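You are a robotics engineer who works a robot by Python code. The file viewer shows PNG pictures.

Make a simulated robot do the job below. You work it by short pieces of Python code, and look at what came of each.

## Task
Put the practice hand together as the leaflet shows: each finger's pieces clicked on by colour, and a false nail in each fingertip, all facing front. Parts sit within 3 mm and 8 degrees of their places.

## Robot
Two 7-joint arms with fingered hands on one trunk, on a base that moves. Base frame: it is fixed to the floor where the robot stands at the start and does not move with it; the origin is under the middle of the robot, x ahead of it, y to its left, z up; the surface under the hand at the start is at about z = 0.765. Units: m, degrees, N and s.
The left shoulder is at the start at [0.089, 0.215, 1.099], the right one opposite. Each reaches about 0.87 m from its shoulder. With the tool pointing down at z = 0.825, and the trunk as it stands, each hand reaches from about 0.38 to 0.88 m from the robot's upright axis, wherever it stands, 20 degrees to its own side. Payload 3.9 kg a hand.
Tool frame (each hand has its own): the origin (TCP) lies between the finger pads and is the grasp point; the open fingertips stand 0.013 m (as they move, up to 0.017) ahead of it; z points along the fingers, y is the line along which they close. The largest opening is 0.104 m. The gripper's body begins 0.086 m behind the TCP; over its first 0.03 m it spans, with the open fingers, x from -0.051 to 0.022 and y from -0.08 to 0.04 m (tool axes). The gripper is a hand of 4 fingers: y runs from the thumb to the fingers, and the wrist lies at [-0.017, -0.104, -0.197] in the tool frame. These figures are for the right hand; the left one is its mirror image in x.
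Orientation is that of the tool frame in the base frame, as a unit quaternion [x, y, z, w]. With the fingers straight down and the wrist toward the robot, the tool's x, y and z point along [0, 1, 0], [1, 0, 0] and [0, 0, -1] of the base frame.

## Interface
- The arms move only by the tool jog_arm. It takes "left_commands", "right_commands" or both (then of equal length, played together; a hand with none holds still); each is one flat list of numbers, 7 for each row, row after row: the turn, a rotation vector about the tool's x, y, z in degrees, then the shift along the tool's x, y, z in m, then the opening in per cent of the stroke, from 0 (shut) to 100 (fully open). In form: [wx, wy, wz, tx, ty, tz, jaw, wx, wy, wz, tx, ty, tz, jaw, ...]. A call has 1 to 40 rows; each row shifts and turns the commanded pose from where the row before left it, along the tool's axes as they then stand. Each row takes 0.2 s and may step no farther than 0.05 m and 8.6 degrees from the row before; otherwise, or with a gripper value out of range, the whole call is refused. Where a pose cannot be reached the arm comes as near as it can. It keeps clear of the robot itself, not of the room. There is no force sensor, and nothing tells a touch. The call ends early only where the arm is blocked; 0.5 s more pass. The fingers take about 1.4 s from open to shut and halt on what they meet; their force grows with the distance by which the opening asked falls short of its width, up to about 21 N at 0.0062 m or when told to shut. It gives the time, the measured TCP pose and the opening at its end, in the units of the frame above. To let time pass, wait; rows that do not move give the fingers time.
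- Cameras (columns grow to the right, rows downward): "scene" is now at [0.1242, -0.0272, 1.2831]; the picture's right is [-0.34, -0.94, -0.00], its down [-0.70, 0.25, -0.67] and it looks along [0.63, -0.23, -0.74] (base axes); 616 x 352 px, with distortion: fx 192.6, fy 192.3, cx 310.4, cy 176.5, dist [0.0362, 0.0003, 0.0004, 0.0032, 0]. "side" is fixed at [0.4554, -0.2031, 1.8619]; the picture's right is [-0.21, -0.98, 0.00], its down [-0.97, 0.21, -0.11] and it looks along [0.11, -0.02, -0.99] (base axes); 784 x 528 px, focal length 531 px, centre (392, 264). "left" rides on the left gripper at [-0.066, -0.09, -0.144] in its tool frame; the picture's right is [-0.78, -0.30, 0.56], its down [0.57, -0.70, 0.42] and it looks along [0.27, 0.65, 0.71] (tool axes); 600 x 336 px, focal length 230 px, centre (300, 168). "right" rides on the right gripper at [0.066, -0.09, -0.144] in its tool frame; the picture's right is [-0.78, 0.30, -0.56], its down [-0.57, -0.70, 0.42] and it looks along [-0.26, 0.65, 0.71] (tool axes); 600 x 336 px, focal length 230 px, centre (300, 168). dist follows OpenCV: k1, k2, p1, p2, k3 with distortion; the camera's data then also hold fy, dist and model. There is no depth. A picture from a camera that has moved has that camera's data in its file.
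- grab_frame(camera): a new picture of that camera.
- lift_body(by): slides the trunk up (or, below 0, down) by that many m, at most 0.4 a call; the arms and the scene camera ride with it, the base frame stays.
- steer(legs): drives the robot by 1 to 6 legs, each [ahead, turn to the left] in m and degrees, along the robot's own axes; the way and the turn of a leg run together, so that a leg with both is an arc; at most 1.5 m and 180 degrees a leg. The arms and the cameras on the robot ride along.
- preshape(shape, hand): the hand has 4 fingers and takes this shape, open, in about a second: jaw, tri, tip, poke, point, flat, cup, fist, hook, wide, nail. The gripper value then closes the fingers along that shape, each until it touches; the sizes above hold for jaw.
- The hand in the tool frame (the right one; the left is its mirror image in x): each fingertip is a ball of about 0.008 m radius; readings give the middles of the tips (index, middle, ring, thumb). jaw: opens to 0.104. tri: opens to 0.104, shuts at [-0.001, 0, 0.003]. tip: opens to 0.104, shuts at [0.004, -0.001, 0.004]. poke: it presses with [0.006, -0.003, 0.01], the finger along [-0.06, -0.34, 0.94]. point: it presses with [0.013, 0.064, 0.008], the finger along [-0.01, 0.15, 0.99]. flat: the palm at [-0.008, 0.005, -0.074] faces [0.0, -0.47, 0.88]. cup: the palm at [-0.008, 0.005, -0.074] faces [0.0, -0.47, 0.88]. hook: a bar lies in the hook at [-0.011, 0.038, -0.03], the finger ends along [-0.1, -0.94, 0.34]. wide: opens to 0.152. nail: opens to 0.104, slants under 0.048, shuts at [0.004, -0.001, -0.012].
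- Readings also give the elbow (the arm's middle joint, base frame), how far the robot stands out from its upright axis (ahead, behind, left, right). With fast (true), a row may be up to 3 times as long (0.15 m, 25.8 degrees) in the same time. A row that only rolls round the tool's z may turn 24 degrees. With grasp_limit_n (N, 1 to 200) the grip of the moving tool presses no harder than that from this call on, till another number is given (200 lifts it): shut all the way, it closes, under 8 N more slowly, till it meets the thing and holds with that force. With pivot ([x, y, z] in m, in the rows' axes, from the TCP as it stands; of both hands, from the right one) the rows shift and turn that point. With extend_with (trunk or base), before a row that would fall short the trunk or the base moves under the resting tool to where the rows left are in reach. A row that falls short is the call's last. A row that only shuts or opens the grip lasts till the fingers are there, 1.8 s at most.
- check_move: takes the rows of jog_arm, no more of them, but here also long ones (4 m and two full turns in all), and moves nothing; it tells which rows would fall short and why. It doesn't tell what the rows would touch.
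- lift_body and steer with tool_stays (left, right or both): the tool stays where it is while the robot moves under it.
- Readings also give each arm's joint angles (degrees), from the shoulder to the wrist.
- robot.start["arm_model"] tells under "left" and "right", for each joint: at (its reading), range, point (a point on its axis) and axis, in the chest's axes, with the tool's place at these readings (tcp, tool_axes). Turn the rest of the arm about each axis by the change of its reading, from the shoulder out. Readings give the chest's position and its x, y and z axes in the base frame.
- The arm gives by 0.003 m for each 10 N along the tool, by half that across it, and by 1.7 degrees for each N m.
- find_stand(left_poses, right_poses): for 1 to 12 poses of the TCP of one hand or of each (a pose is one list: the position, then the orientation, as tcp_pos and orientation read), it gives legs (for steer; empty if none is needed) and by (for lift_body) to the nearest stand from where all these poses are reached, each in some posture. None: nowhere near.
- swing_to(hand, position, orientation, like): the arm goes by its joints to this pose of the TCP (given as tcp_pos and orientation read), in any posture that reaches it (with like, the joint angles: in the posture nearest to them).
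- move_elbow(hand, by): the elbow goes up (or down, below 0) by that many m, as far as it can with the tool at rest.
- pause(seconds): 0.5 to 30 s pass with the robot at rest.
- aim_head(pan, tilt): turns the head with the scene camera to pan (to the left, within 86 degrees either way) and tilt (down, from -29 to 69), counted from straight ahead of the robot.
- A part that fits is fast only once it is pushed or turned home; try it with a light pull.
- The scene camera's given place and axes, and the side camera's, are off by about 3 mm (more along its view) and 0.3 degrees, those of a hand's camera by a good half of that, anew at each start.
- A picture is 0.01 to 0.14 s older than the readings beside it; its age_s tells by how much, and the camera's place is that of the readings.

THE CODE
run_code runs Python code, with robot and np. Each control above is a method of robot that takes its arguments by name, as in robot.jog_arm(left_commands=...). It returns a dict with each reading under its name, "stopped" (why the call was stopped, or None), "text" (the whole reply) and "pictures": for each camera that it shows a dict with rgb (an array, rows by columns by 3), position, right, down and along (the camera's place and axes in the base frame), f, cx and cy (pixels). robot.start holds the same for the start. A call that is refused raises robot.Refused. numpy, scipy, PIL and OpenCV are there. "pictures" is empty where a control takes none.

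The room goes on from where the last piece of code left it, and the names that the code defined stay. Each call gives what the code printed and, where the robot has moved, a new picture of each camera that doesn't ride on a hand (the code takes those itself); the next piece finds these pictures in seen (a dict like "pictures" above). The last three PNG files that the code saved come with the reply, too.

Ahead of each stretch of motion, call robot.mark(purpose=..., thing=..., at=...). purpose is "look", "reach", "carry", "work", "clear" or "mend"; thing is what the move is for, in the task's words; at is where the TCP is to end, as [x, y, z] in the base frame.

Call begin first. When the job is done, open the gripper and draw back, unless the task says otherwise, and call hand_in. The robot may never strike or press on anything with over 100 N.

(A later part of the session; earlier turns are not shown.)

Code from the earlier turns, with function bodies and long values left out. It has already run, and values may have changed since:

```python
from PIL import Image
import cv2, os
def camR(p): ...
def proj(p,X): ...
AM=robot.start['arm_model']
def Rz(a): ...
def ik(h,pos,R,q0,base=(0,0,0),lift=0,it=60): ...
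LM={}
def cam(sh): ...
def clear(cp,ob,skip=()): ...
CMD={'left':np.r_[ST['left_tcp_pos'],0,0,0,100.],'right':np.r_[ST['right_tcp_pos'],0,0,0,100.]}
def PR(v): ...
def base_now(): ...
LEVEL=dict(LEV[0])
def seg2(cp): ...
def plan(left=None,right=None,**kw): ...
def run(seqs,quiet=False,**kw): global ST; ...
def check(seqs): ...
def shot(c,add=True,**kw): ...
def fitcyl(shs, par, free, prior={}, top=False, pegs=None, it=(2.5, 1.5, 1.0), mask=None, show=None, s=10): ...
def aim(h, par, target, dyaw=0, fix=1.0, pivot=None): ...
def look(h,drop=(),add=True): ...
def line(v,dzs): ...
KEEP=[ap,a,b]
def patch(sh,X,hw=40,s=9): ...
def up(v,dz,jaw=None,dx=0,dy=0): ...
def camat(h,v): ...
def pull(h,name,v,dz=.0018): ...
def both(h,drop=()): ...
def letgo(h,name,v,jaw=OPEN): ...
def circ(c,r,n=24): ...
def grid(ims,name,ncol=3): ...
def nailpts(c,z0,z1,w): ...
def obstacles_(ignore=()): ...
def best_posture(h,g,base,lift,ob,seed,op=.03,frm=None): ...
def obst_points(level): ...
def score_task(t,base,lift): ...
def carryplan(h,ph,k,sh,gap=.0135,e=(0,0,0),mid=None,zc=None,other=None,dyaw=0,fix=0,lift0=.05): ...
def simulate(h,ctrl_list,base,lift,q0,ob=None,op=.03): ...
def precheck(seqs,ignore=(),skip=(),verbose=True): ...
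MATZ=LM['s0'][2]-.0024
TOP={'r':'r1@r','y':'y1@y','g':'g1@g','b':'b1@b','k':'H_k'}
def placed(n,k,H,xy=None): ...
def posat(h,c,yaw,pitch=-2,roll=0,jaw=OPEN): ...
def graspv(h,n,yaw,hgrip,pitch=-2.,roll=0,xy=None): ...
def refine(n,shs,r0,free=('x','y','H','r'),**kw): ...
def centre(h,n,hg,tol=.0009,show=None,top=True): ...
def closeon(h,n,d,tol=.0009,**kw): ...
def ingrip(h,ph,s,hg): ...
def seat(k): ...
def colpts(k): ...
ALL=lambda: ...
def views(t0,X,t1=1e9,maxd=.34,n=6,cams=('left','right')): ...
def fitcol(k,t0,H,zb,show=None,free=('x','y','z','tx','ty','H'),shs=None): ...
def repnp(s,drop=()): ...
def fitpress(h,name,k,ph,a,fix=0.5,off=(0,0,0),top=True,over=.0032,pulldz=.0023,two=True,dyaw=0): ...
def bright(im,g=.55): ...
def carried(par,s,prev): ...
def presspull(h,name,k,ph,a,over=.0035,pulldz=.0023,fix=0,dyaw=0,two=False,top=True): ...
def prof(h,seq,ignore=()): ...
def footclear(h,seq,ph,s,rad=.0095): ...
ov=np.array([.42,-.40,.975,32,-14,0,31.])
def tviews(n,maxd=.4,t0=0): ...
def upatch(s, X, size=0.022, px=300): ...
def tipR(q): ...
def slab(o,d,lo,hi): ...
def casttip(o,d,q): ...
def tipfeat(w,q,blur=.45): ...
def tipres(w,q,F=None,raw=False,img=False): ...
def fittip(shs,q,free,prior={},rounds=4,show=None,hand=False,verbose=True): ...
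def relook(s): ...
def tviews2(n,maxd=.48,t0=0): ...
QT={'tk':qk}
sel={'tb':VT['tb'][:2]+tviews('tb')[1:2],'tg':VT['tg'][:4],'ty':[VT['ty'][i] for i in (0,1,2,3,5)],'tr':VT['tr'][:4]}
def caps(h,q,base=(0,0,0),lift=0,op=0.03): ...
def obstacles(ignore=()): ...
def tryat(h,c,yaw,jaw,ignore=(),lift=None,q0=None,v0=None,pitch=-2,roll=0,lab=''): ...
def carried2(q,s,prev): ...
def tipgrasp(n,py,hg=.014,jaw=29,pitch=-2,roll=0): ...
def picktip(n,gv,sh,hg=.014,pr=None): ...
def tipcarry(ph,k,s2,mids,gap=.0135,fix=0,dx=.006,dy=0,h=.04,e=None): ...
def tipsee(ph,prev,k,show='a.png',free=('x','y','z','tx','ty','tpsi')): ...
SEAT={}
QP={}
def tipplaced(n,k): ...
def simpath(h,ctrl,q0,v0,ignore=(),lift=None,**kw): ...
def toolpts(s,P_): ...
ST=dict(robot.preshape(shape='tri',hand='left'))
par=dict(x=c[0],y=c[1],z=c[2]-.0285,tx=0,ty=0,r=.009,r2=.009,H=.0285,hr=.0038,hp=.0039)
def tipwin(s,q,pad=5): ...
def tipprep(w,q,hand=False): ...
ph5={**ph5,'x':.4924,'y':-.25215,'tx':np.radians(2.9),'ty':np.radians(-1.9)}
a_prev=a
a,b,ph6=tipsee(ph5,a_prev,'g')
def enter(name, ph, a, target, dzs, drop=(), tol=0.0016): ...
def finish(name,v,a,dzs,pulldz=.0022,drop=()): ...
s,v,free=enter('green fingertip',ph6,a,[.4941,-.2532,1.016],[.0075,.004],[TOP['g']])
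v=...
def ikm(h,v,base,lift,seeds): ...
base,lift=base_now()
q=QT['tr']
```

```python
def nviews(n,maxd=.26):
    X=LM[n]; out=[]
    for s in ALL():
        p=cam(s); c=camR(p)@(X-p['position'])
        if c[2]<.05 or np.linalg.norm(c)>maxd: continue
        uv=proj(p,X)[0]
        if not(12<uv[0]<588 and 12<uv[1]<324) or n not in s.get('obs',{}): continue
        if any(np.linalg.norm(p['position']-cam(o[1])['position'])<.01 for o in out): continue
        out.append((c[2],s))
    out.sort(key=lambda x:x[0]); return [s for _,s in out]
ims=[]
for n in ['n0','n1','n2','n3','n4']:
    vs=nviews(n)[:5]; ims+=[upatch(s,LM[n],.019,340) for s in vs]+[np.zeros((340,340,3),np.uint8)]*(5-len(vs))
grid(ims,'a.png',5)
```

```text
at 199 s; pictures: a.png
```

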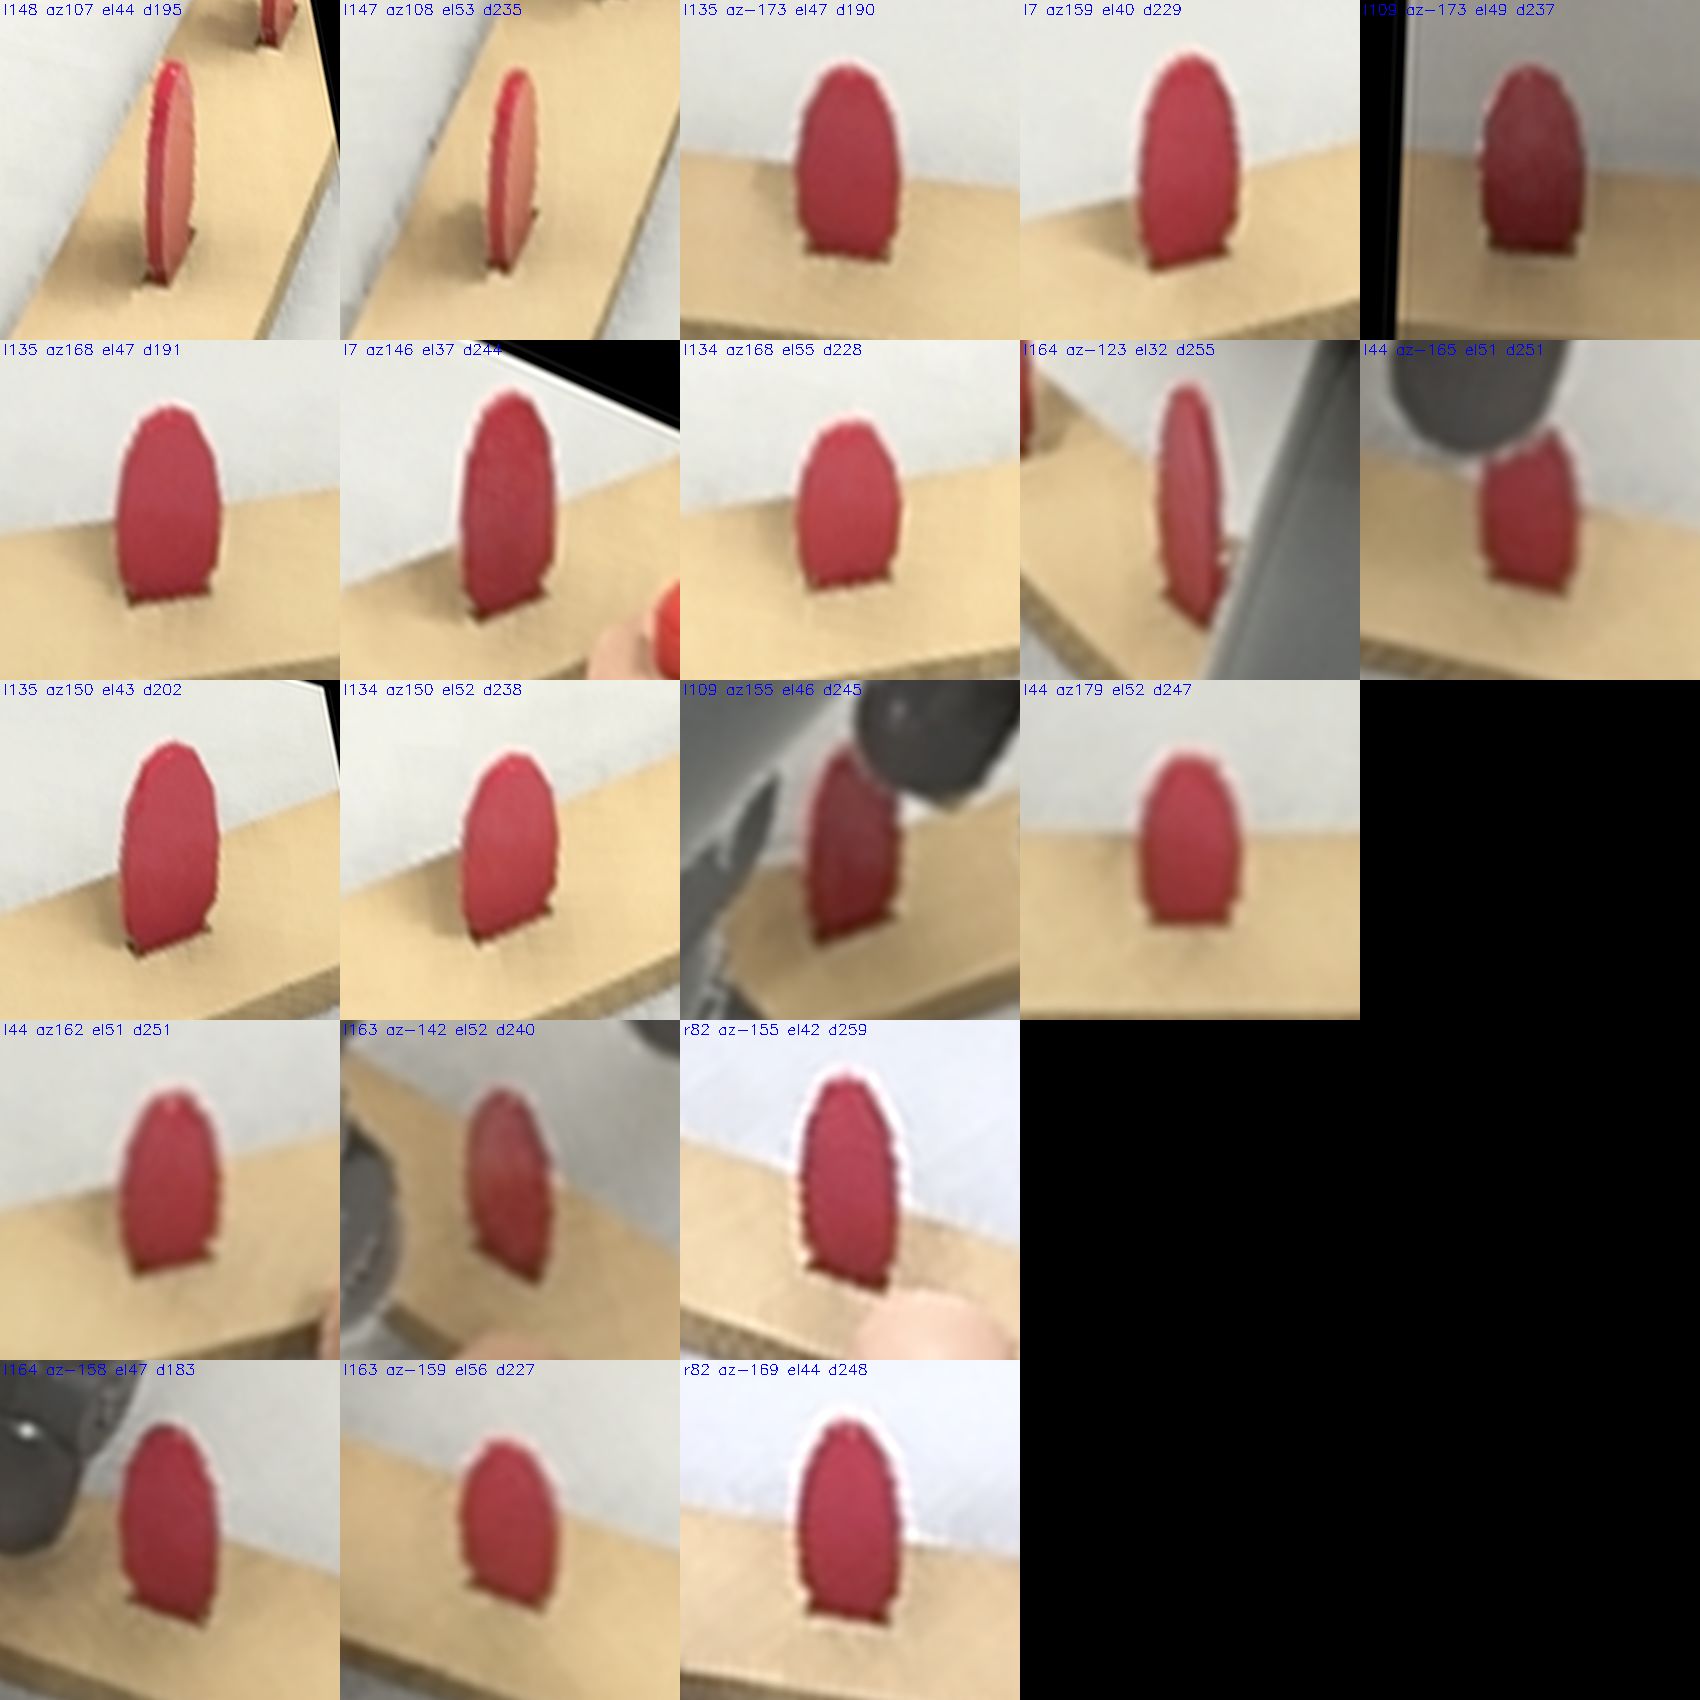

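```python
SEAT['r']=seat('r').copy()
for dh,dl in ((0,0),(4,0),(8,0),(4,.05),(8,.05),(8,-.04),(12,0)):
    b_=(base[0],base[1],base[2]+dh); o=[]
    r2=ikm('left',posat('left',seat('r')+[0,0,.014],-8,-2,0),b_,lift+dl,[[105,62,-88,130,-108,98,-62]]); o.append(f'thumb {r2[0]:.0f}j{r2[3]} |')
    for yaw in (0,24):
        for n in ('n0','n4'):
            r1=ikm('left',posat('left',[*LM[n][:2],.811],yaw,-2,0),b_,lift+dl,[[87,40,-98,80,-120,72,-70]]); o.append(f'{n} {r1[0]:.0f}j{r1[3]}')
        for k in 'kgyr':
            r1=ikm('left',posat('left',SEAT[k]+[-.005,0,.05],yaw,-2,0),b_,lift+dl,[[108,55,-88,120,-102,98,-57]]); o.append(f'{k} {r1[0]:.0f}j{r1[3]}')
        o.append('|')
    r1=ikm('right',ov,b_,lift+dl,[ST['right_joint angles']]); o.append(f'obs {r1[0]:.0f}j{r1[3]}')
    print(dh,dl,' '.join(o))
q=QT['tr']
for dh in (-12,-15,-18):
    b_=(base[0],base[1],base[2]+dh)
    g=posat('left',[q['x'],q['y'],MATZ+.014],24,-2,0,31); r1=ikm('left',g,b_,lift,[[87,20,-92,40,-113,72,-90]]); cp=caps('left',r1[1],b_,lift); ob=obstacles(['tr'])
    print(dh,round(r1[0]),r1[1].round(),[(c[0],round(clear([c],ob)[0]*1e3)) for c in cp[:4]],round(clear(cp[4:],ob)[0]*1e3),clear(cp[4:],ob)[1])
```

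```text
0 0 thumb 8j4 | n0 33j5 n4 43j5 k 15j6 g 13j6 y 14j6 r 10j4 | n0 36j6 n4 33j6 k 5j6 g 3j6 y 4j6 r 9j6 | obs 11j4
4 0 thumb 11j4 | n0 34j5 n4 43j5 k 16j6 g 14j6 y 15j6 r 14j4 | n0 36j6 n4 33j6 k 6j6 g 4j6 y 5j6 r 9j6 | obs 8j4
8 0 thumb 14j4 | n0 35j5 n4 43j5 k 17j6 g 15j6 y 16j6 r 17j4 | n0 36j6 n4 34j6 k 7j6 g 5j6 y 6j6 r 9j6 | obs 5j4
4 0.05 thumb 13j4 | n0 30j5 n4 40j5 k 19j6 g 17j6 y 18j6 r 15j4 | n0 39j6 n4 37j2 k 9j6 g 7j6 y 8j6 r 12j6 | obs 10j4
8 0.05 thumb 16j4 | n0 31j5 n4 40j5 k 20j6 g 18j6 y 19j6 r 18j4 | n0 39j6 n4 28j4 k 10j6 g 8j6 y 9j6 r 13j6 | obs 7j4
8 -0.04 thumb 14j4 | n0 38j5 n4 44j6 k 15j6 g 13j6 y 14j6 r 17j4 | n0 33j6 n4 31j6 k 4j6 g 3j6 y 3j6 r 7j6 | obs 4j4
12 0 thumb 18j4 | n0 36j5 n4 40j2 k 18j6 g 17j6 y 17j6 r 20j4 | n0 36j6 n4 26j2 k 7j6 g 5j6 y 6j6 r 10j6 | obs 2j4
-12 23 [  78.   22.  -95.   25. -113.   77.  -77.] [('upper', 46), ('fore', 67), ('wrist', 107), ('j7', 128)] 40 i1
-15 32 [  78.   30.  -96.   34. -113.   78.  -73.] [('upper', 61), ('fore', 84), ('wrist', 106), ('j7', 128)] 40 i1
-18 37 [  77.   36.  -96.   40. -112.   78.  -70.] [('upper', 74), ('fore', 97), ('wrist', 106), ('j7', 128)] 40 i1
at 199 s; pictures: none, as the robot has not moved
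```

```python
c=CMD['left']; pre=np.array([.735,-.255,.985,38,-2,0,31.])
q1,seq1=simpath('left',[up(c,.036),[.53,-.255,1.09,4,0,-1,31],[.65,-.255,1.06,24,2,0,31],pre],ST['left_joint angles'],c)
ob=obstacles()
def sweep(dh0,dh1,qL,qR,lift_=None):
    for dh in np.linspace(dh0,dh1,6):
        b_=(base[0],base[1],base[2]+dh); o=[]
        for h,q_ in (('left',qL),('right',qR)):
            cl=clear(caps(h,np.array(q_,float),b_,lift if lift_ is None else lift_),ob); o.append(f'{h} {cl[0]*1e3:.0f}{cl[1]}')
        print(round(dh),o)
sweep(0,-17,q1,ST['right_joint angles']); check({'left':seq1})
```

```text
clear 5th2 5th2 10th2 26th2 55th2 85th1 98i1 67i1 52i1 47i1
margin 16j6 14j6 12j6 11j6 12j6 12j6 13j6 14j6 15j6 15j6 | max dq 7 arms 104 [  94.   54.  -91.   78. -109.  100.  -63.]
0 ['left 48i1', 'right 69i1']
-3 ['left 60i1', 'right 96i1']
-7 ['left 75i1', 'right 124i1']
-10 ['left 93i1', 'right 151i1']
-14 ['left 112i1', 'right 178i1']
-17 ['left 133m1', 'right 205i1']
['every row is in reach']
at 199 s; pictures: scene, side
```

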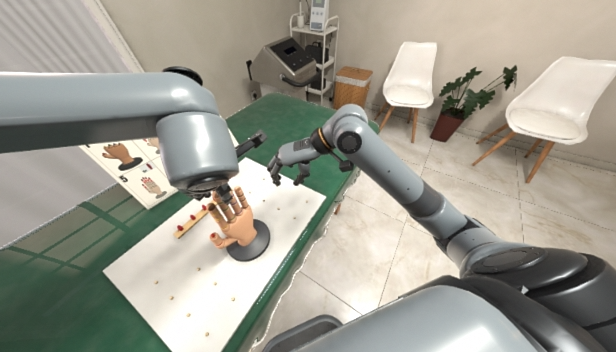

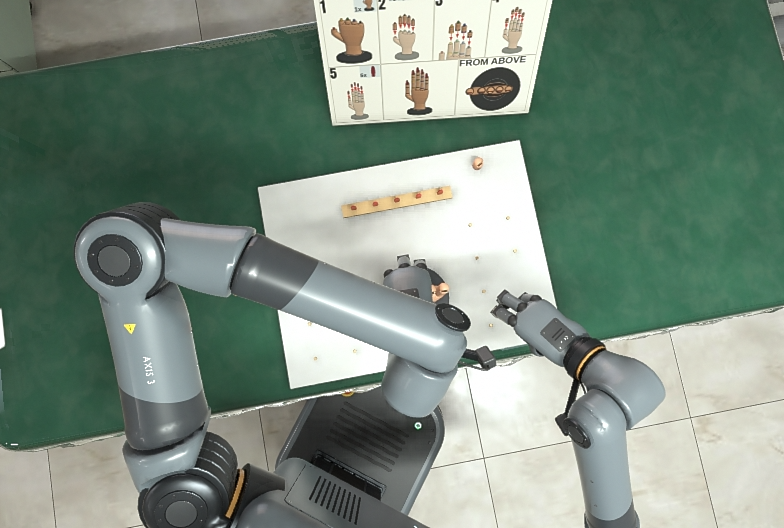

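```python
def resync(dh,dz=0):
    # carry the tracked commands along with the body, by its own readings
    for h in CMD:
        v=CMD[h]; b0,l0=BASE0; b1,l1=base_now(); d=b1[2]-b0[2]
        v[:3]=Rz(d)@(v[:3]-[b0[0],b0[1],0])+[b1[0],b1[1],l1-l0]; v[3]+=d
        print(h,'cmd',v.round(4),'meas-cmd',((np.array(ST[h+'_tcp_pos'])-v[:3])*1e3).round(1))
robot.mark(purpose='reach',thing='red fingertip',at=[float(QT['tr']['x']),float(QT['tr']['y']),.799])
run({'left':seq1},quiet=True)
sL,sR=both('left')
QP['g']=fittip([sR],QP['g'],['x','y','z','tpsi'],rounds=3,show='a.png',prior={'x':(.4938,.0004),'y':(-.2532,.0004)})
BASE0=base_now(); BH0=ST['robot x, y, heading']; CMD0={h:CMD[h].copy() for h in CMD}
ST=dict(robot.steer(legs=[[0,-17]])); print(ST['stopped'],ST['robot x, y, heading'],BH0,base_now(),ST['left_joint angles']); resync(-17)
sL,sR=both('left')
```

```text
left 1 marks left tcp [ 0.7347 -0.2549  0.9864] d [-0.   -0.09  0.05] [-0.9 -0.  -0.1] vision-cmd [-0.3  0.1  1.4] [-0.06  0.08  0.03]
right 15 marks right tcp [ 0.4196 -0.4016  0.9769] d [-0.    0.09 -0.03] [-0.5  1.2 -0.1] vision-cmd [-0.4 -1.6  1.9] [-0.21  0.14 -0.15]
tip {'x': 494.0, 'y': -253.2, 'z': 1016.2, 'tx': 0.0, 'ty': 0.0, 'tpsi': 0.6, 'r': 9.1, 'H': 33.1, 'hd': 0.0, 'dl': 13.6, 'u0': 3.5, 'ts': 2.9, 'ws': 10.5, 'hr': 3.7} sd {'x': 0.1, 'y': 0.08, 'z': 0.04, 'tpsi': 1.01} sg [np.float64(9.0)]
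None [0.1121, -0.0371, -56.2] [0.113, -0.0428, -39.1] ((0.1113, -0.0404, np.float64(-56.184388586029996)), 0.09980000000000011) [94.4, 54.4, -90.6, 78.1, -108.5, 99.7, -62.9]
left cmd [ 0.6447 -0.4277  0.985  21.057  -2.      0.     31.    ] meas-cmd [-0.1 -0.5  1.5]
right cmd [  0.3011  -0.4746   0.975   15.057  -14.       0.      31.    ] meas-cmd [-0.5 -1.5  1. ]
left 6 marks left tcp [ 0.6442 -0.4276  0.9872] d [ 0.05 -0.05  0.  ] [-0.4 -0.5  0.4] vision-cmd [-0.5  0.1  2.2] [-0.1   0.05 -0.13]
right 16 marks right tcp [ 0.3012 -0.4765  0.9762] d [ 0.02  0.02 -0.05] [-0.  -0.1  0.5] vision-cmd [ 0.1 -1.9  1.2] [-0.1   0.12 -0.14]
at 204 s; pictures: scene, side, a.png
```

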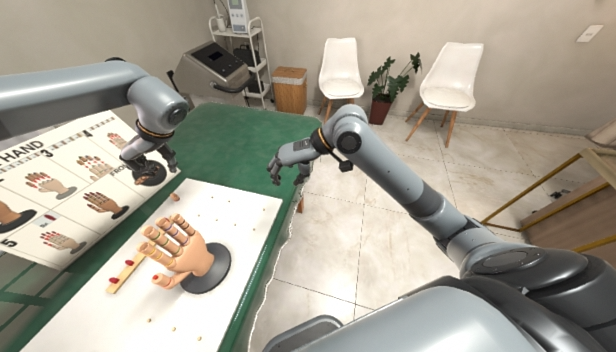

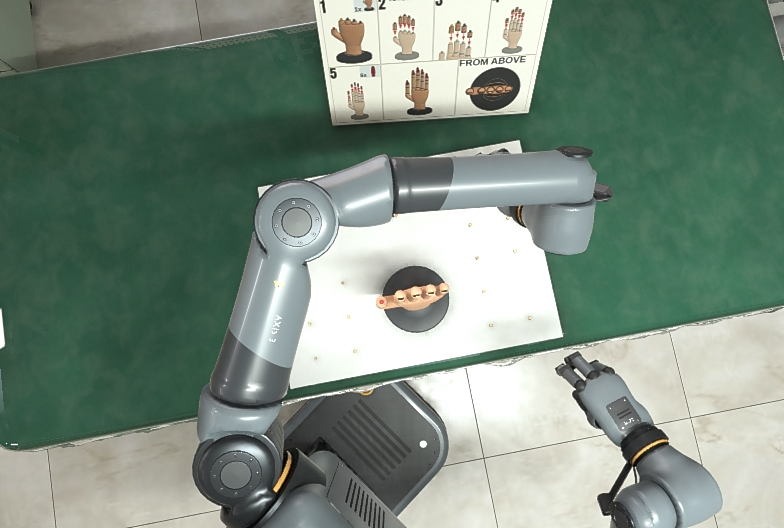

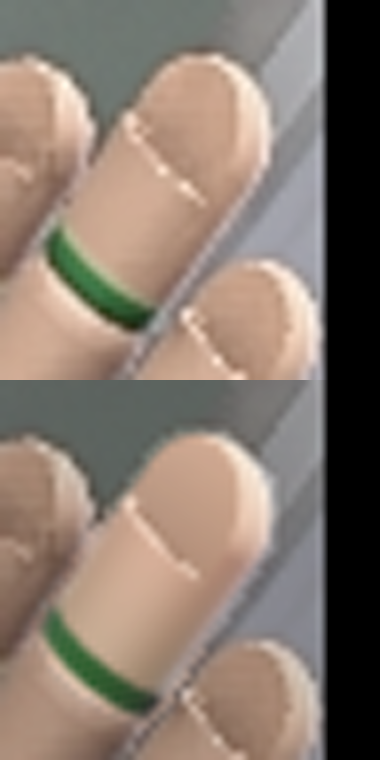

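```python
base,lift=base_now()
gv=tipgrasp('tr',-7,hg=.0145,jaw=32); hv=up(gv,.05); hv[:3]-=[-.0004,0,.001]
sq=plan(left=[[.715,-.445,.92,24,-2,0,32],hv]); precheck(sq); pr=prof('left',np.vstack([sq['left'],gv]),['tr']); check({'left':np.vstack([sq['left'],gv])})
assert min(pr)>=25
run(sq)
sL,sR=both('left'); sC=shot('scene',add=False)
cp=caps('left',np.array(ST['left_joint angles'],float),base,lift); print([(c[0],round(clear([c],obstacles(['tr']))[0]*1e3)) for c in cp[:4]],ST['left_elbow'])
Image.fromarray(np.vstack([cv2.resize(bright(x['p']['rgb'],.75),None,fx=2,fy=2,interpolation=cv2.INTER_LANCZOS4) for x in (sL,sR)])).save('b.png')
q=fittip([sL],QT['tr'],['x','y','tpsi'],rounds=3,hand=True)
q=fittip([sL]+sel['tr'][:3],q,['x','y','tpsi','H','r','dl','u0','ts','ws'],rounds=3,hand=True,show='a.png')
```

```text
rows 21 clear {'left': (np.float64(0.0288), 'th2', 20)} arms (np.float64(0.193), 'wrist', 0) ikerr {'left': np.float64(0.0002)} {'left': [81.0, 39.0, -93.0, 45.0, -113.0, 83.0, -71.0]}
129:m1 114:m1 91:m1 66:m1 49:i1 41:i1 39:i1 39:i1 | joint margin 15
['every row is in reach']
t 206.6 chest [0.1119, -0.04, 1.1731]
left cmd [0.74, -0.4526, 0.8483, 24.8279, -2.0, 0.0, 32.0] meas-cmd mm [3.2 0.1 1.4] deg [-0.01 -0.08 -0.08] w 0.034 q [81.0, 39.6, -93.2, 45.3, -113.5, 83.2, -71.6]
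   tips [[-0.009, 0.0239, 0.0046], [0.0108, 0.0248, 0.0039], [0.0305, -0.0071, -0.0542], [0.0, -0.025, 0.0029]]
left 0 marks left tcp [ 0.741  -0.4527  0.8494] d [-0.01  0.04 -0.02] [0.7 0.2 0.1] vision-cmd [ 1.  -0.1  1.1] [-0.11  0.1  -0.19]
right 17 marks right tcp [ 0.3013 -0.4763  0.9764] d [ 0.02  0.04 -0.07] [ 0.  -0.   0.3] vision-cmd [ 0.2 -1.8  1.4] [-0.15  0.13 -0.17]
[('upper', 103), ('fore', 123), ('wrist', 115), ('j7', 126)] [0.5695, -0.1736, 1.1731]
tip {'x': 740.2, 'y': -452.3, 'z': 781.3, 'tx': 0.0, 'ty': 0.0, 'tpsi': 29.6, 'r': 9.9, 'H': 34.1, 'hd': 0.0, 'dl': 14.9, 'u0': 3.4, 'ts': 2.8, 'ws': 10.2, 'hr': 3.7} sd {'x': 0.03, 'y': 0.03, 'tpsi': 0.55} sg [np.float64(5.9)]
tip {'x': 740.4, 'y': -451.8, 'z': 781.3, 'tx': 0.0, 'ty': 0.0, 'tpsi': 30.7, 'r': 10.1, 'H': 33.6, 'hd': 0.0, 'dl': 15.0, 'u0': 3.2, 'ts': 2.9, 'ws': 9.7, 'hr': 3.7} sd {'x': 0.02, 'y': 0.02, 'tpsi': 0.3, 'H': 0.04, 'r': 0.02, 'dl': 0.06, 'u0': 0.04, 'ts': 0.05, 'ws': 0.08} sg [np.float64(6.3), np.float64(7.1), np.float64(7.5), np.float64(6.3)]
at 207 s; pictures: scene, side, b.png, a.png
```

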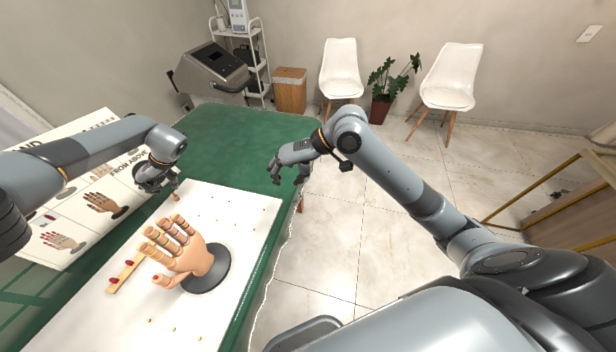

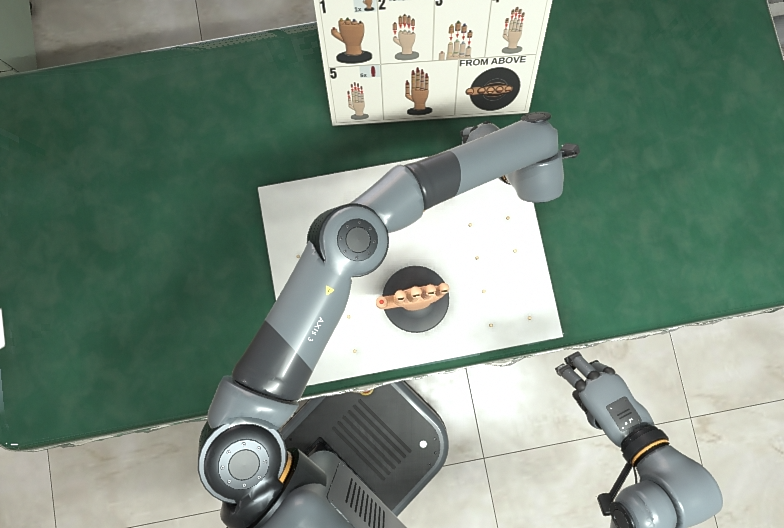

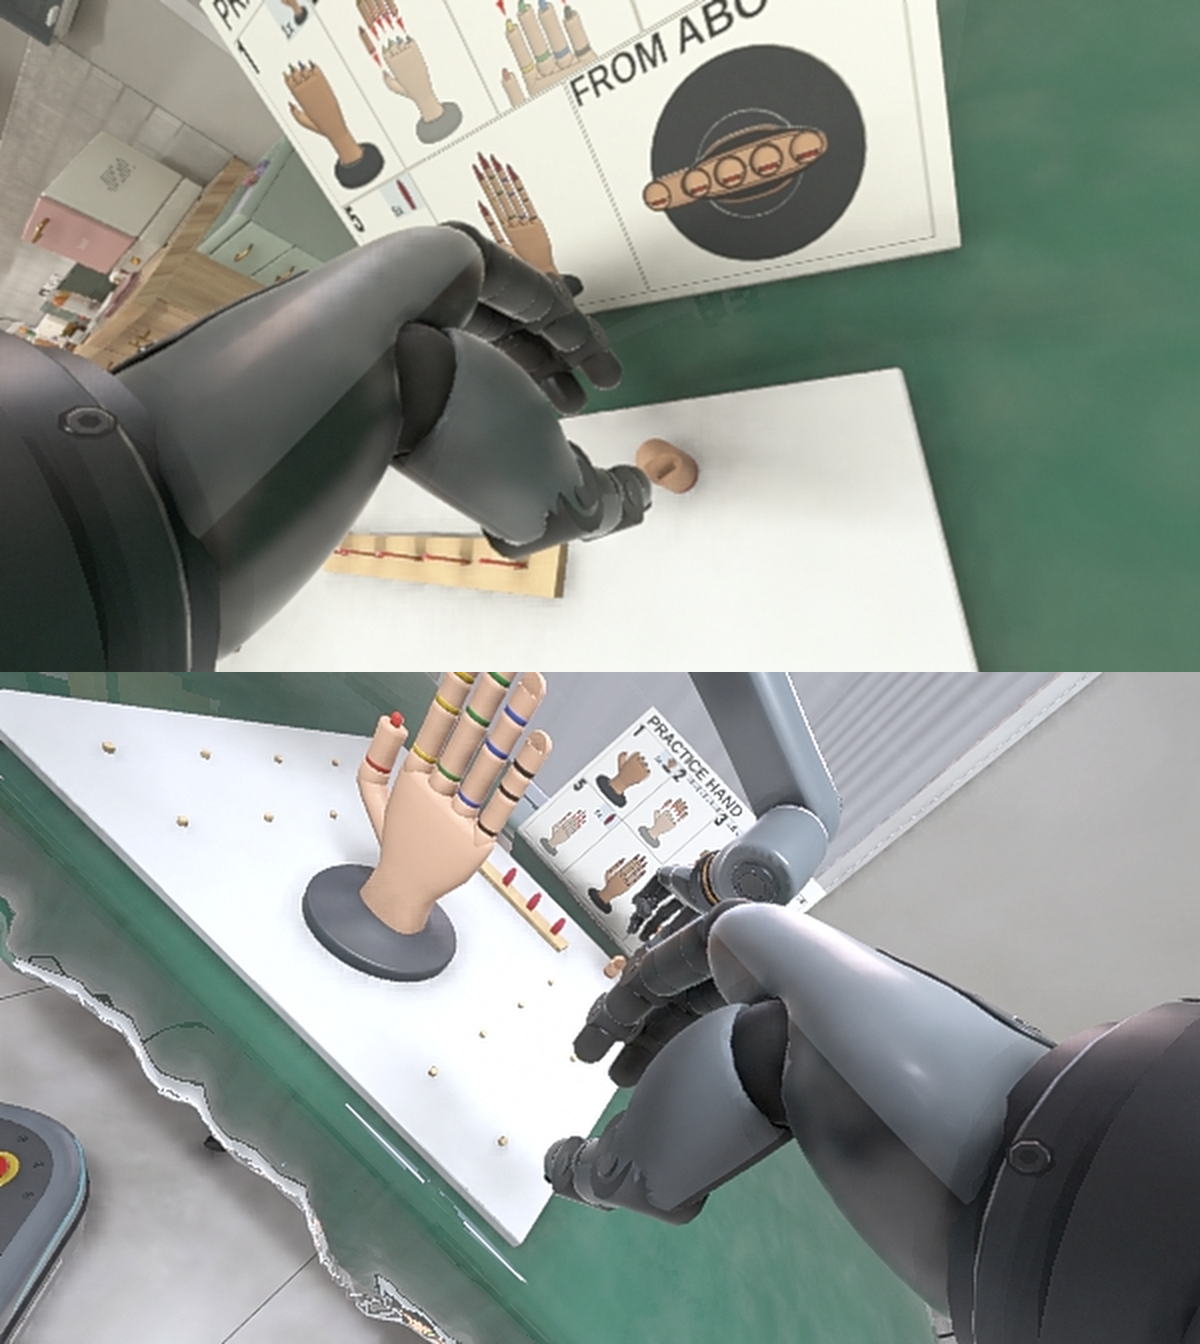

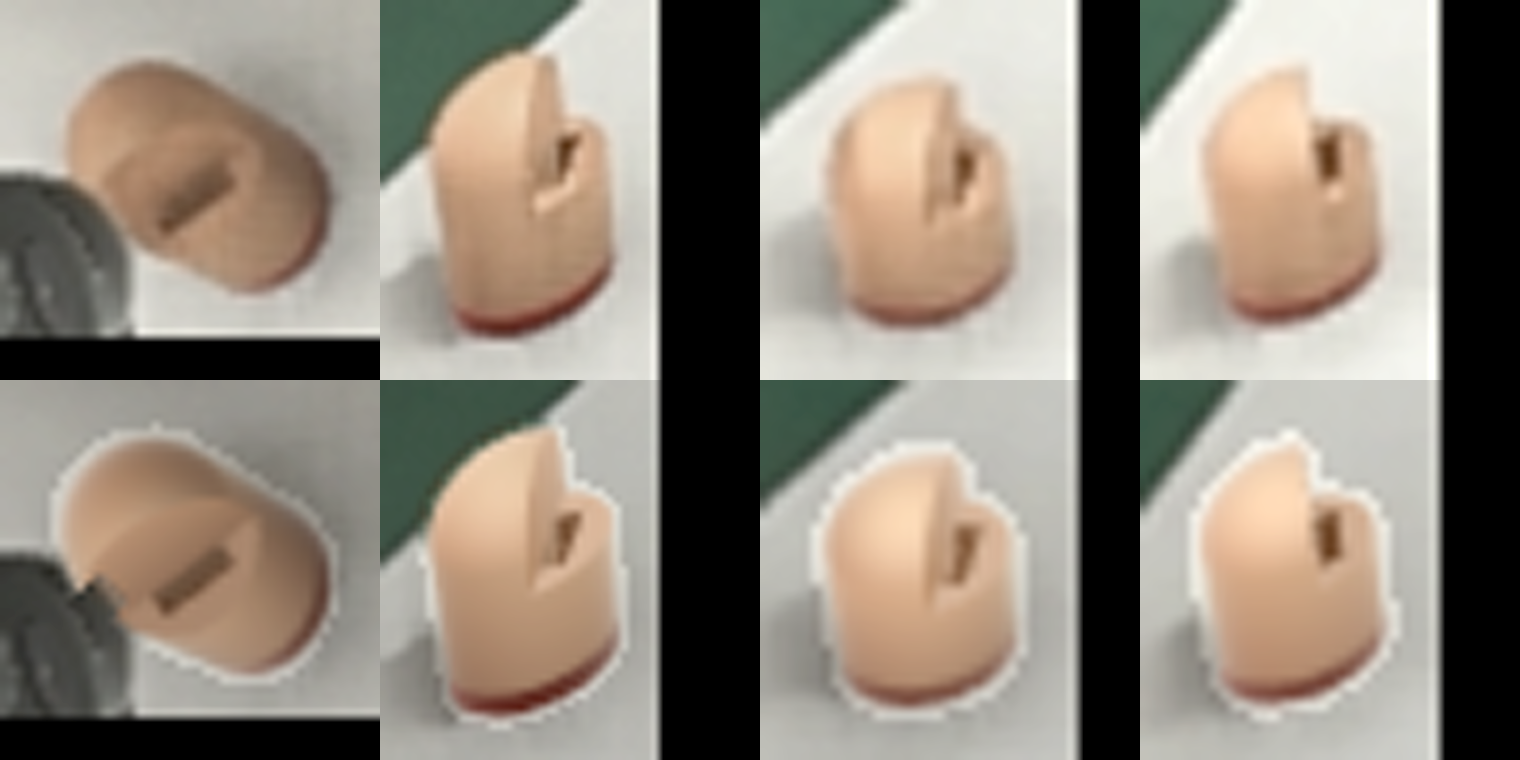

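```python
QT['tr']={**q,'x':.7402,'y':-.4522,'H':.0339,'ws':.010}
gv=tipgrasp('tr',-7,hg=.0145,jaw=32)
s2,ph=picktip('tr',gv,sL,hg=.0145)
```

```text
39:i1 39:i1 40:i1 40:i1 40:i1 | joint margin 32
left 0 marks left tcp [ 0.739  -0.4541  0.7984] d [ 0.01 -0.    0.  ] [-0.1 -0.1  0. ] vision-cmd [ 0.2 -0.5  0.2] [ 0.04  0.11 -0.44]
tip {'x': 739.6, 'y': -452.3, 'z': 781.3, 'tx': 0.0, 'ty': 0.0, 'tpsi': 28.8, 'r': 10.1, 'H': 33.9, 'hd': 0.0, 'dl': 15.0, 'u0': 3.2, 'ts': 2.9, 'ws': 10.0, 'hr': 3.7} sd {'x': 0.04, 'y': 0.05, 'tpsi': 0.83} sg [np.float64(5.7)]
piece - grip centre mm [0.2 0.2 0.9]
t 209.7 chest [0.1117, -0.0399, 1.1731]
left cmd [0.7388, -0.4536, 0.7982, 25.069, -2.0, 0.0, 0.0] meas-cmd mm [1.7 0.7 1.7] deg [-0.01 -0.08 -0.32] w 0.0088 q [76.7, 33.8, -93.5, 37.4, -114.5, 78.8, -71.7]
   tips [[-0.0082, 0.0099, 0.0046], [0.0111, 0.0105, 0.0044], [0.0294, -0.0075, -0.0588], [-0.0004, -0.0166, 0.0032]]
left 0 marks left tcp [ 0.7391 -0.4536  0.7998] d [-0.03  0.02 -0.02] [ 0.4  0.5 -0.1] vision-cmd [ 0.3 -0.   1.6] [-0.09  0.04 -0.48]
tip {'x': 738.2, 'y': -452.9, 'z': 781.3, 'tx': -1.0, 'ty': -1.8, 'tpsi': 28.7, 'r': 10.1, 'H': 33.9, 'hd': 0.0, 'dl': 15.0, 'u0': 3.2, 'ts': 2.9, 'ws': 10.0, 'hr': 3.7} sd {'x': 0.14, 'y': 0.11, 'z': 0.17, 'tx': 0.29, 'ty': 0.39, 'tpsi': 1.19} sg [np.float64(6.0)]
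in tool [ 1.5 -1.   4. ]
at 210 s; pictures: scene, side, a.png
```

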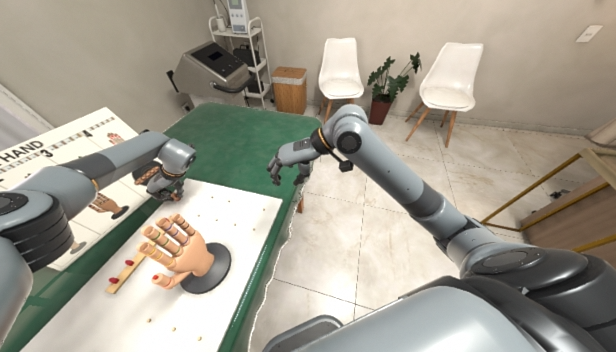

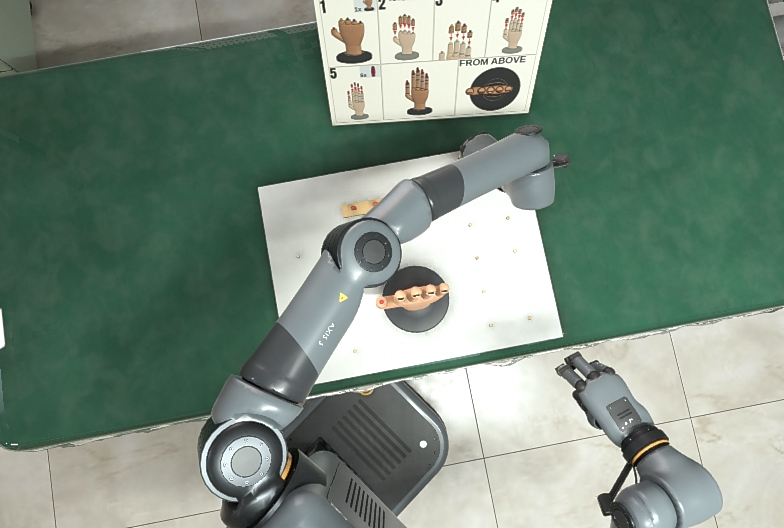

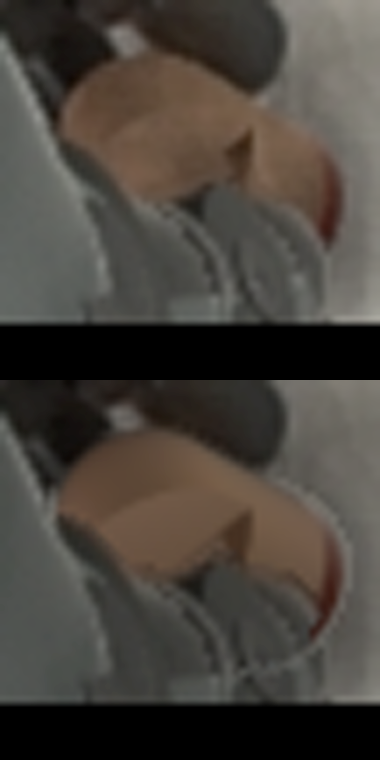

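```python
DH,DL=21,.05
b1=(base[0],base[1],base[2]+DH); l1=lift+DL
def before(v): w=np.array(v,float); w[:3]=Rz(-DH)@(w[:3]-[base[0],base[1],0])+[base[0],base[1],-DL]; w[3]-=DH; return w
qs={k:ikm('left',posat('left',SEAT[k]+[-.005,0,.045],yaw,-2,0),b1,l1,[[108,55,-88,120,-102,98,-57]])[1] for k,yaw in zip('kbgyr',(0,0,0,0,0))}
qs['k2']=ikm('left',posat('left',SEAT['k']+[-.005,0,.045],24,-2,0),b1,l1,[[108,55,-88,120,-102,98,-57]])[1]
qs['n4']=ikm('left',posat('left',[*LM['n4'][:2],.811],0,-2,0),b1,l1,[[87,40,-98,80,-120,72,-70]])[1]
qs['n4b']=ikm('left',posat('left',[*LM['n4'][:2],.811],24,-2,0),b1,l1,[[87,40,-98,80,-120,72,-70]])[1]
for o_ in ([.44,-.41,1.0,36,-16,0,31],[.46,-.41,1.0,36,-18,0,31],[.47,-.41,1.0,40,-20,0,31],[.45,-.42,1.01,36,-20,0,31],[.46,-.42,1.0,42,-22,0,31]):
    o_=np.array(o_,float); r1=ikm('right',o_,b1,l1,[ST['right_joint angles']]); cr=caps('right',r1[1],b1,l1); p=camat('right',o_)
    print(o_[:5],'margin',round(r1[0]),r1[3],'obst',round(clear(cr,obstacles())[0]*1e3),'cam',p['position'].round(3),{k:round(clear(caps('left',q_,b1,l1)[1:],seg2(cr[1:]))[0]*1e3) for k,q_ in qs.items()})
    print('    ',[proj(p,SEAT[k]+[0,0,z])[0].round().tolist() for k,z in (('r',0),('y',.02),('y',.07),('g',.07),('k',0),('k',.07))],'marks',sum(10<u<590 and 10<v_<326 and not(u>285 and v_>110) for u,v_ in proj(p,np.array([LM[n] for n in LM if n[0]=='s']))))
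```

```text
[  0.44  -0.41   1.    36.   -16.  ] margin 15 4 obst 70 cam [ 0.297 -0.431  1.115] {'k': 52, 'b': 73, 'g': 95, 'y': 113, 'r': 119, 'k2': 43, 'n4': 63, 'n4b': 55}
     [[207.0, 96.0], [249.0, 60.0], [273.0, 19.0], [295.0, 19.0], [263.0, 127.0], [301.0, 78.0]] marks 12
[  0.46  -0.41   1.    36.   -18.  ] margin 18 4 obst 65 cam [ 0.314 -0.434  1.11 ] {'k': 46, 'b': 69, 'g': 92, 'y': 111, 'r': 126, 'k2': 46, 'n4': 48, 'n4b': 38}
     [[191.0, 97.0], [233.0, 58.0], [257.0, 15.0], [280.0, 14.0], [248.0, 129.0], [287.0, 76.0]] marks 11
[  0.47  -0.41   1.    40.   -20.  ] margin 22 4 obst 64 cam [ 0.323 -0.446  1.106] {'k': 52, 'b': 76, 'g': 100, 'y': 120, 'r': 132, 'k2': 46, 'n4': 41, 'n4b': 30}
     [[192.0, 102.0], [234.0, 63.0], [258.0, 22.0], [279.0, 20.0], [246.0, 132.0], [285.0, 79.0]] marks 10
[  0.45  -0.42   1.01  36.   -20.  ] margin 18 4 obst 79 cam [ 0.301 -0.446  1.116] {'k': 65, 'b': 86, 'g': 109, 'y': 128, 'r': 129, 'k2': 43, 'n4': 66, 'n4b': 52}
     [[189.0, 102.0], [229.0, 66.0], [252.0, 27.0], [272.0, 26.0], [244.0, 132.0], [280.0, 82.0]] marks 12
[  0.46  -0.42   1.    42.   -22.  ] margin 24 4 obst 75 cam [ 0.312 -0.464  1.101] {'k': 70, 'b': 93, 'g': 117, 'y': 138, 'r': 137, 'k2': 55, 'n4': 56, 'n4b': 42}
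     [[199.0, 105.0], [240.0, 68.0], [263.0, 30.0], [283.0, 27.0], [250.0, 131.0], [287.0, 80.0]] marks 10
at 210 s; pictures: none, as the robot has not moved
```

```python
ov=np.array([.45,-.42,1.0,38,-20,0,31.]); c=CMD['left']
pre=np.array([.60,-.405,.95,-5,-2,0,0.])
sq=plan(left=[up(c,.045),[.69,-.435,.92,12,-2,0,0],pre],right=[before(ov)]); w,ar,e=precheck(sq); prof('left',sq['left']); footclear('left',sq['left'],ph,s2); check(sq)
qL=np.array(ST['left_joint angles'],float); qR=np.array(ST['right_joint angles'],float)
for vl,vr in zip(sq['left'],sq['right']): qL,_=ik('left',*PR(vl),qL,base,lift); qR,_=ik('right',*PR(vr),qR,base,lift)
ob=obstacles(); sweep(0,DH+2,qL,qR,l1); print(before(ov))
```

```text
rows 27 clear {'left': (np.float64(0.0452), 'i1', 2), 'right': (np.float64(0.2032), 'i1', 0)} arms (np.float64(0.166), 'cam', 26) ikerr {'left': np.float64(0.0002), 'right': np.float64(0.0)} {'left': [93.0, 63.0, -93.0, 100.0, -115.0, 87.0, -70.0], 'right': [13.0, 39.0, -7.0, 124.0, 82.0, -75.0, -33.0]}
45:i1 45:i1 49:i1 60:m1 79:m1 104:m3 89:j7 81:j7 79:j7 | joint margin 28
foot clearance [85, 85, 83, 83, 88, 101, 118, 132, 127]
['every row is in reach']
0 ['left 105thb', 'right 244i2']
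5 ['left 99thb', 'right 207i2']
9 ['left 98j7', 'right 170i2']
14 ['left 101j7', 'right 133i2']
18 ['left 85m1', 'right 97i2']
23 ['left 74m1', 'right 62i2']
[  0.2915  -0.5162   0.95    17.     -20.       0.      31.    ]
at 210 s; pictures: scene, side
```

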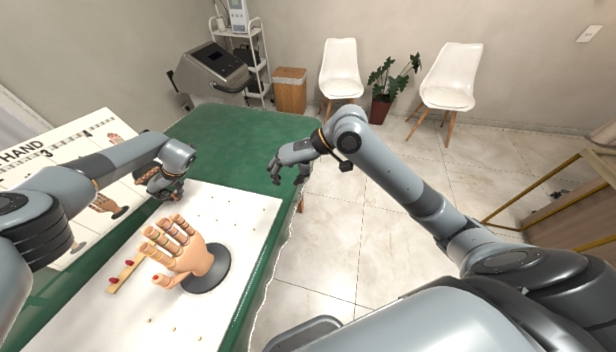

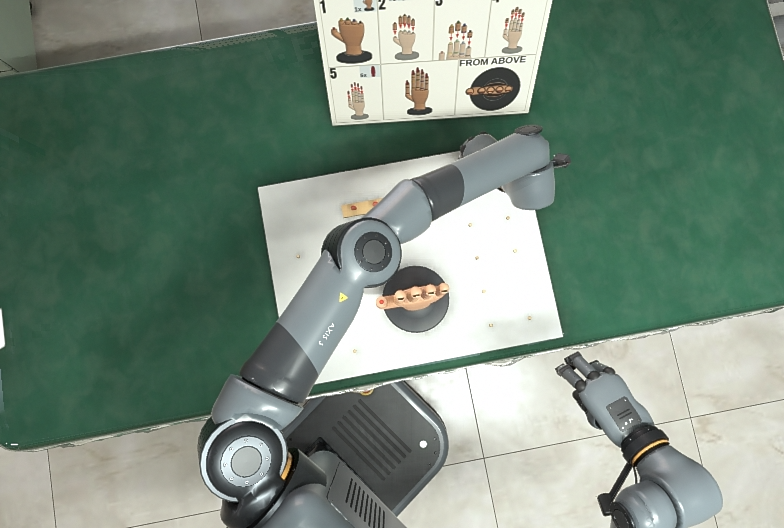

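```python
robot.mark(purpose='carry',thing='red fingertip',at=[float(x) for x in seat('r')+[0,0,.031]])
run(sq,quiet=True)
BASE0=base_now()
ST=dict(robot.lift_body(by=DL)); print(ST['stopped'])
ST=dict(robot.steer(legs=[[0,DH]])); print(ST['stopped'],ST['robot x, y, heading'],base_now(),ST['left_joint angles']); resync(DH)
sL,sR=both('left'); base,lift=base_now()
Image.fromarray(np.vstack([cv2.resize(bright(x['p']['rgb'],.75),None,fx=2,fy=2,interpolation=cv2.INTER_LANCZOS4) for x in (sL,sR)])).save('b.png')
q=carried2(ph,sL,s2); q.pop('tcp'); q=fittip([sL],q,['x','y','tx','ty','tpsi'],prior={k_:(q[k_],.03) for k_ in('tx','ty','tpsi')},rounds=3,hand=True,show='a.png'); q['tcp']=sL['t']; ingrip('left',q,sL,.0145); phm=q
```

```text
None
None [0.1121, -0.0401, -35.3] ((0.1115, -0.0396, np.float64(-35.58630182736593)), 0.15010000000000012) [93.4, 63.9, -93.1, 100.4, -115.1, 86.4, -70.5]
left cmd [ 0.697  -0.2093  1.0003 15.6346 -2.      0.      0.    ] meas-cmd [1.8 0.4 1. ]
right cmd [  0.4474  -0.422    1.0003  37.6346 -20.       0.      31.    ] meas-cmd [ 2.7 -0.3  1.9]
left 4 marks left tcp [ 0.6971 -0.2081  1.0018] d [0.03 0.02 0.04] [0.3 0.5 0.9] vision-cmd [0.2 1.1 1.5] [-0.19  0.21 -0.22]
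right 16 marks right tcp [ 0.4494 -0.422   1.0019] d [0.03 0.04 0.04] [-1.6 -0.1  0.4] vision-cmd [2.  0.1 1.6] [-0.25  0.06 -0.05]
tip {'x': 695.9, 'y': -206.9, 'z': 983.2, 'tx': -0.0, 'ty': -0.4, 'tpsi': 20.9, 'r': 10.1, 'H': 33.9, 'hd': 0.0, 'dl': 15.0, 'u0': 3.2, 'ts': 2.9, 'ws': 10.0, 'hr': 3.7} sd {'x': 0.06, 'y': 0.04, 'tx': 0.19, 'ty': 0.21, 'tpsi': 0.52} sg [np.float64(3.9)]
in tool [ 1.5 -1.1  4. ]
at 216 s; pictures: scene, side, b.png, a.png
```

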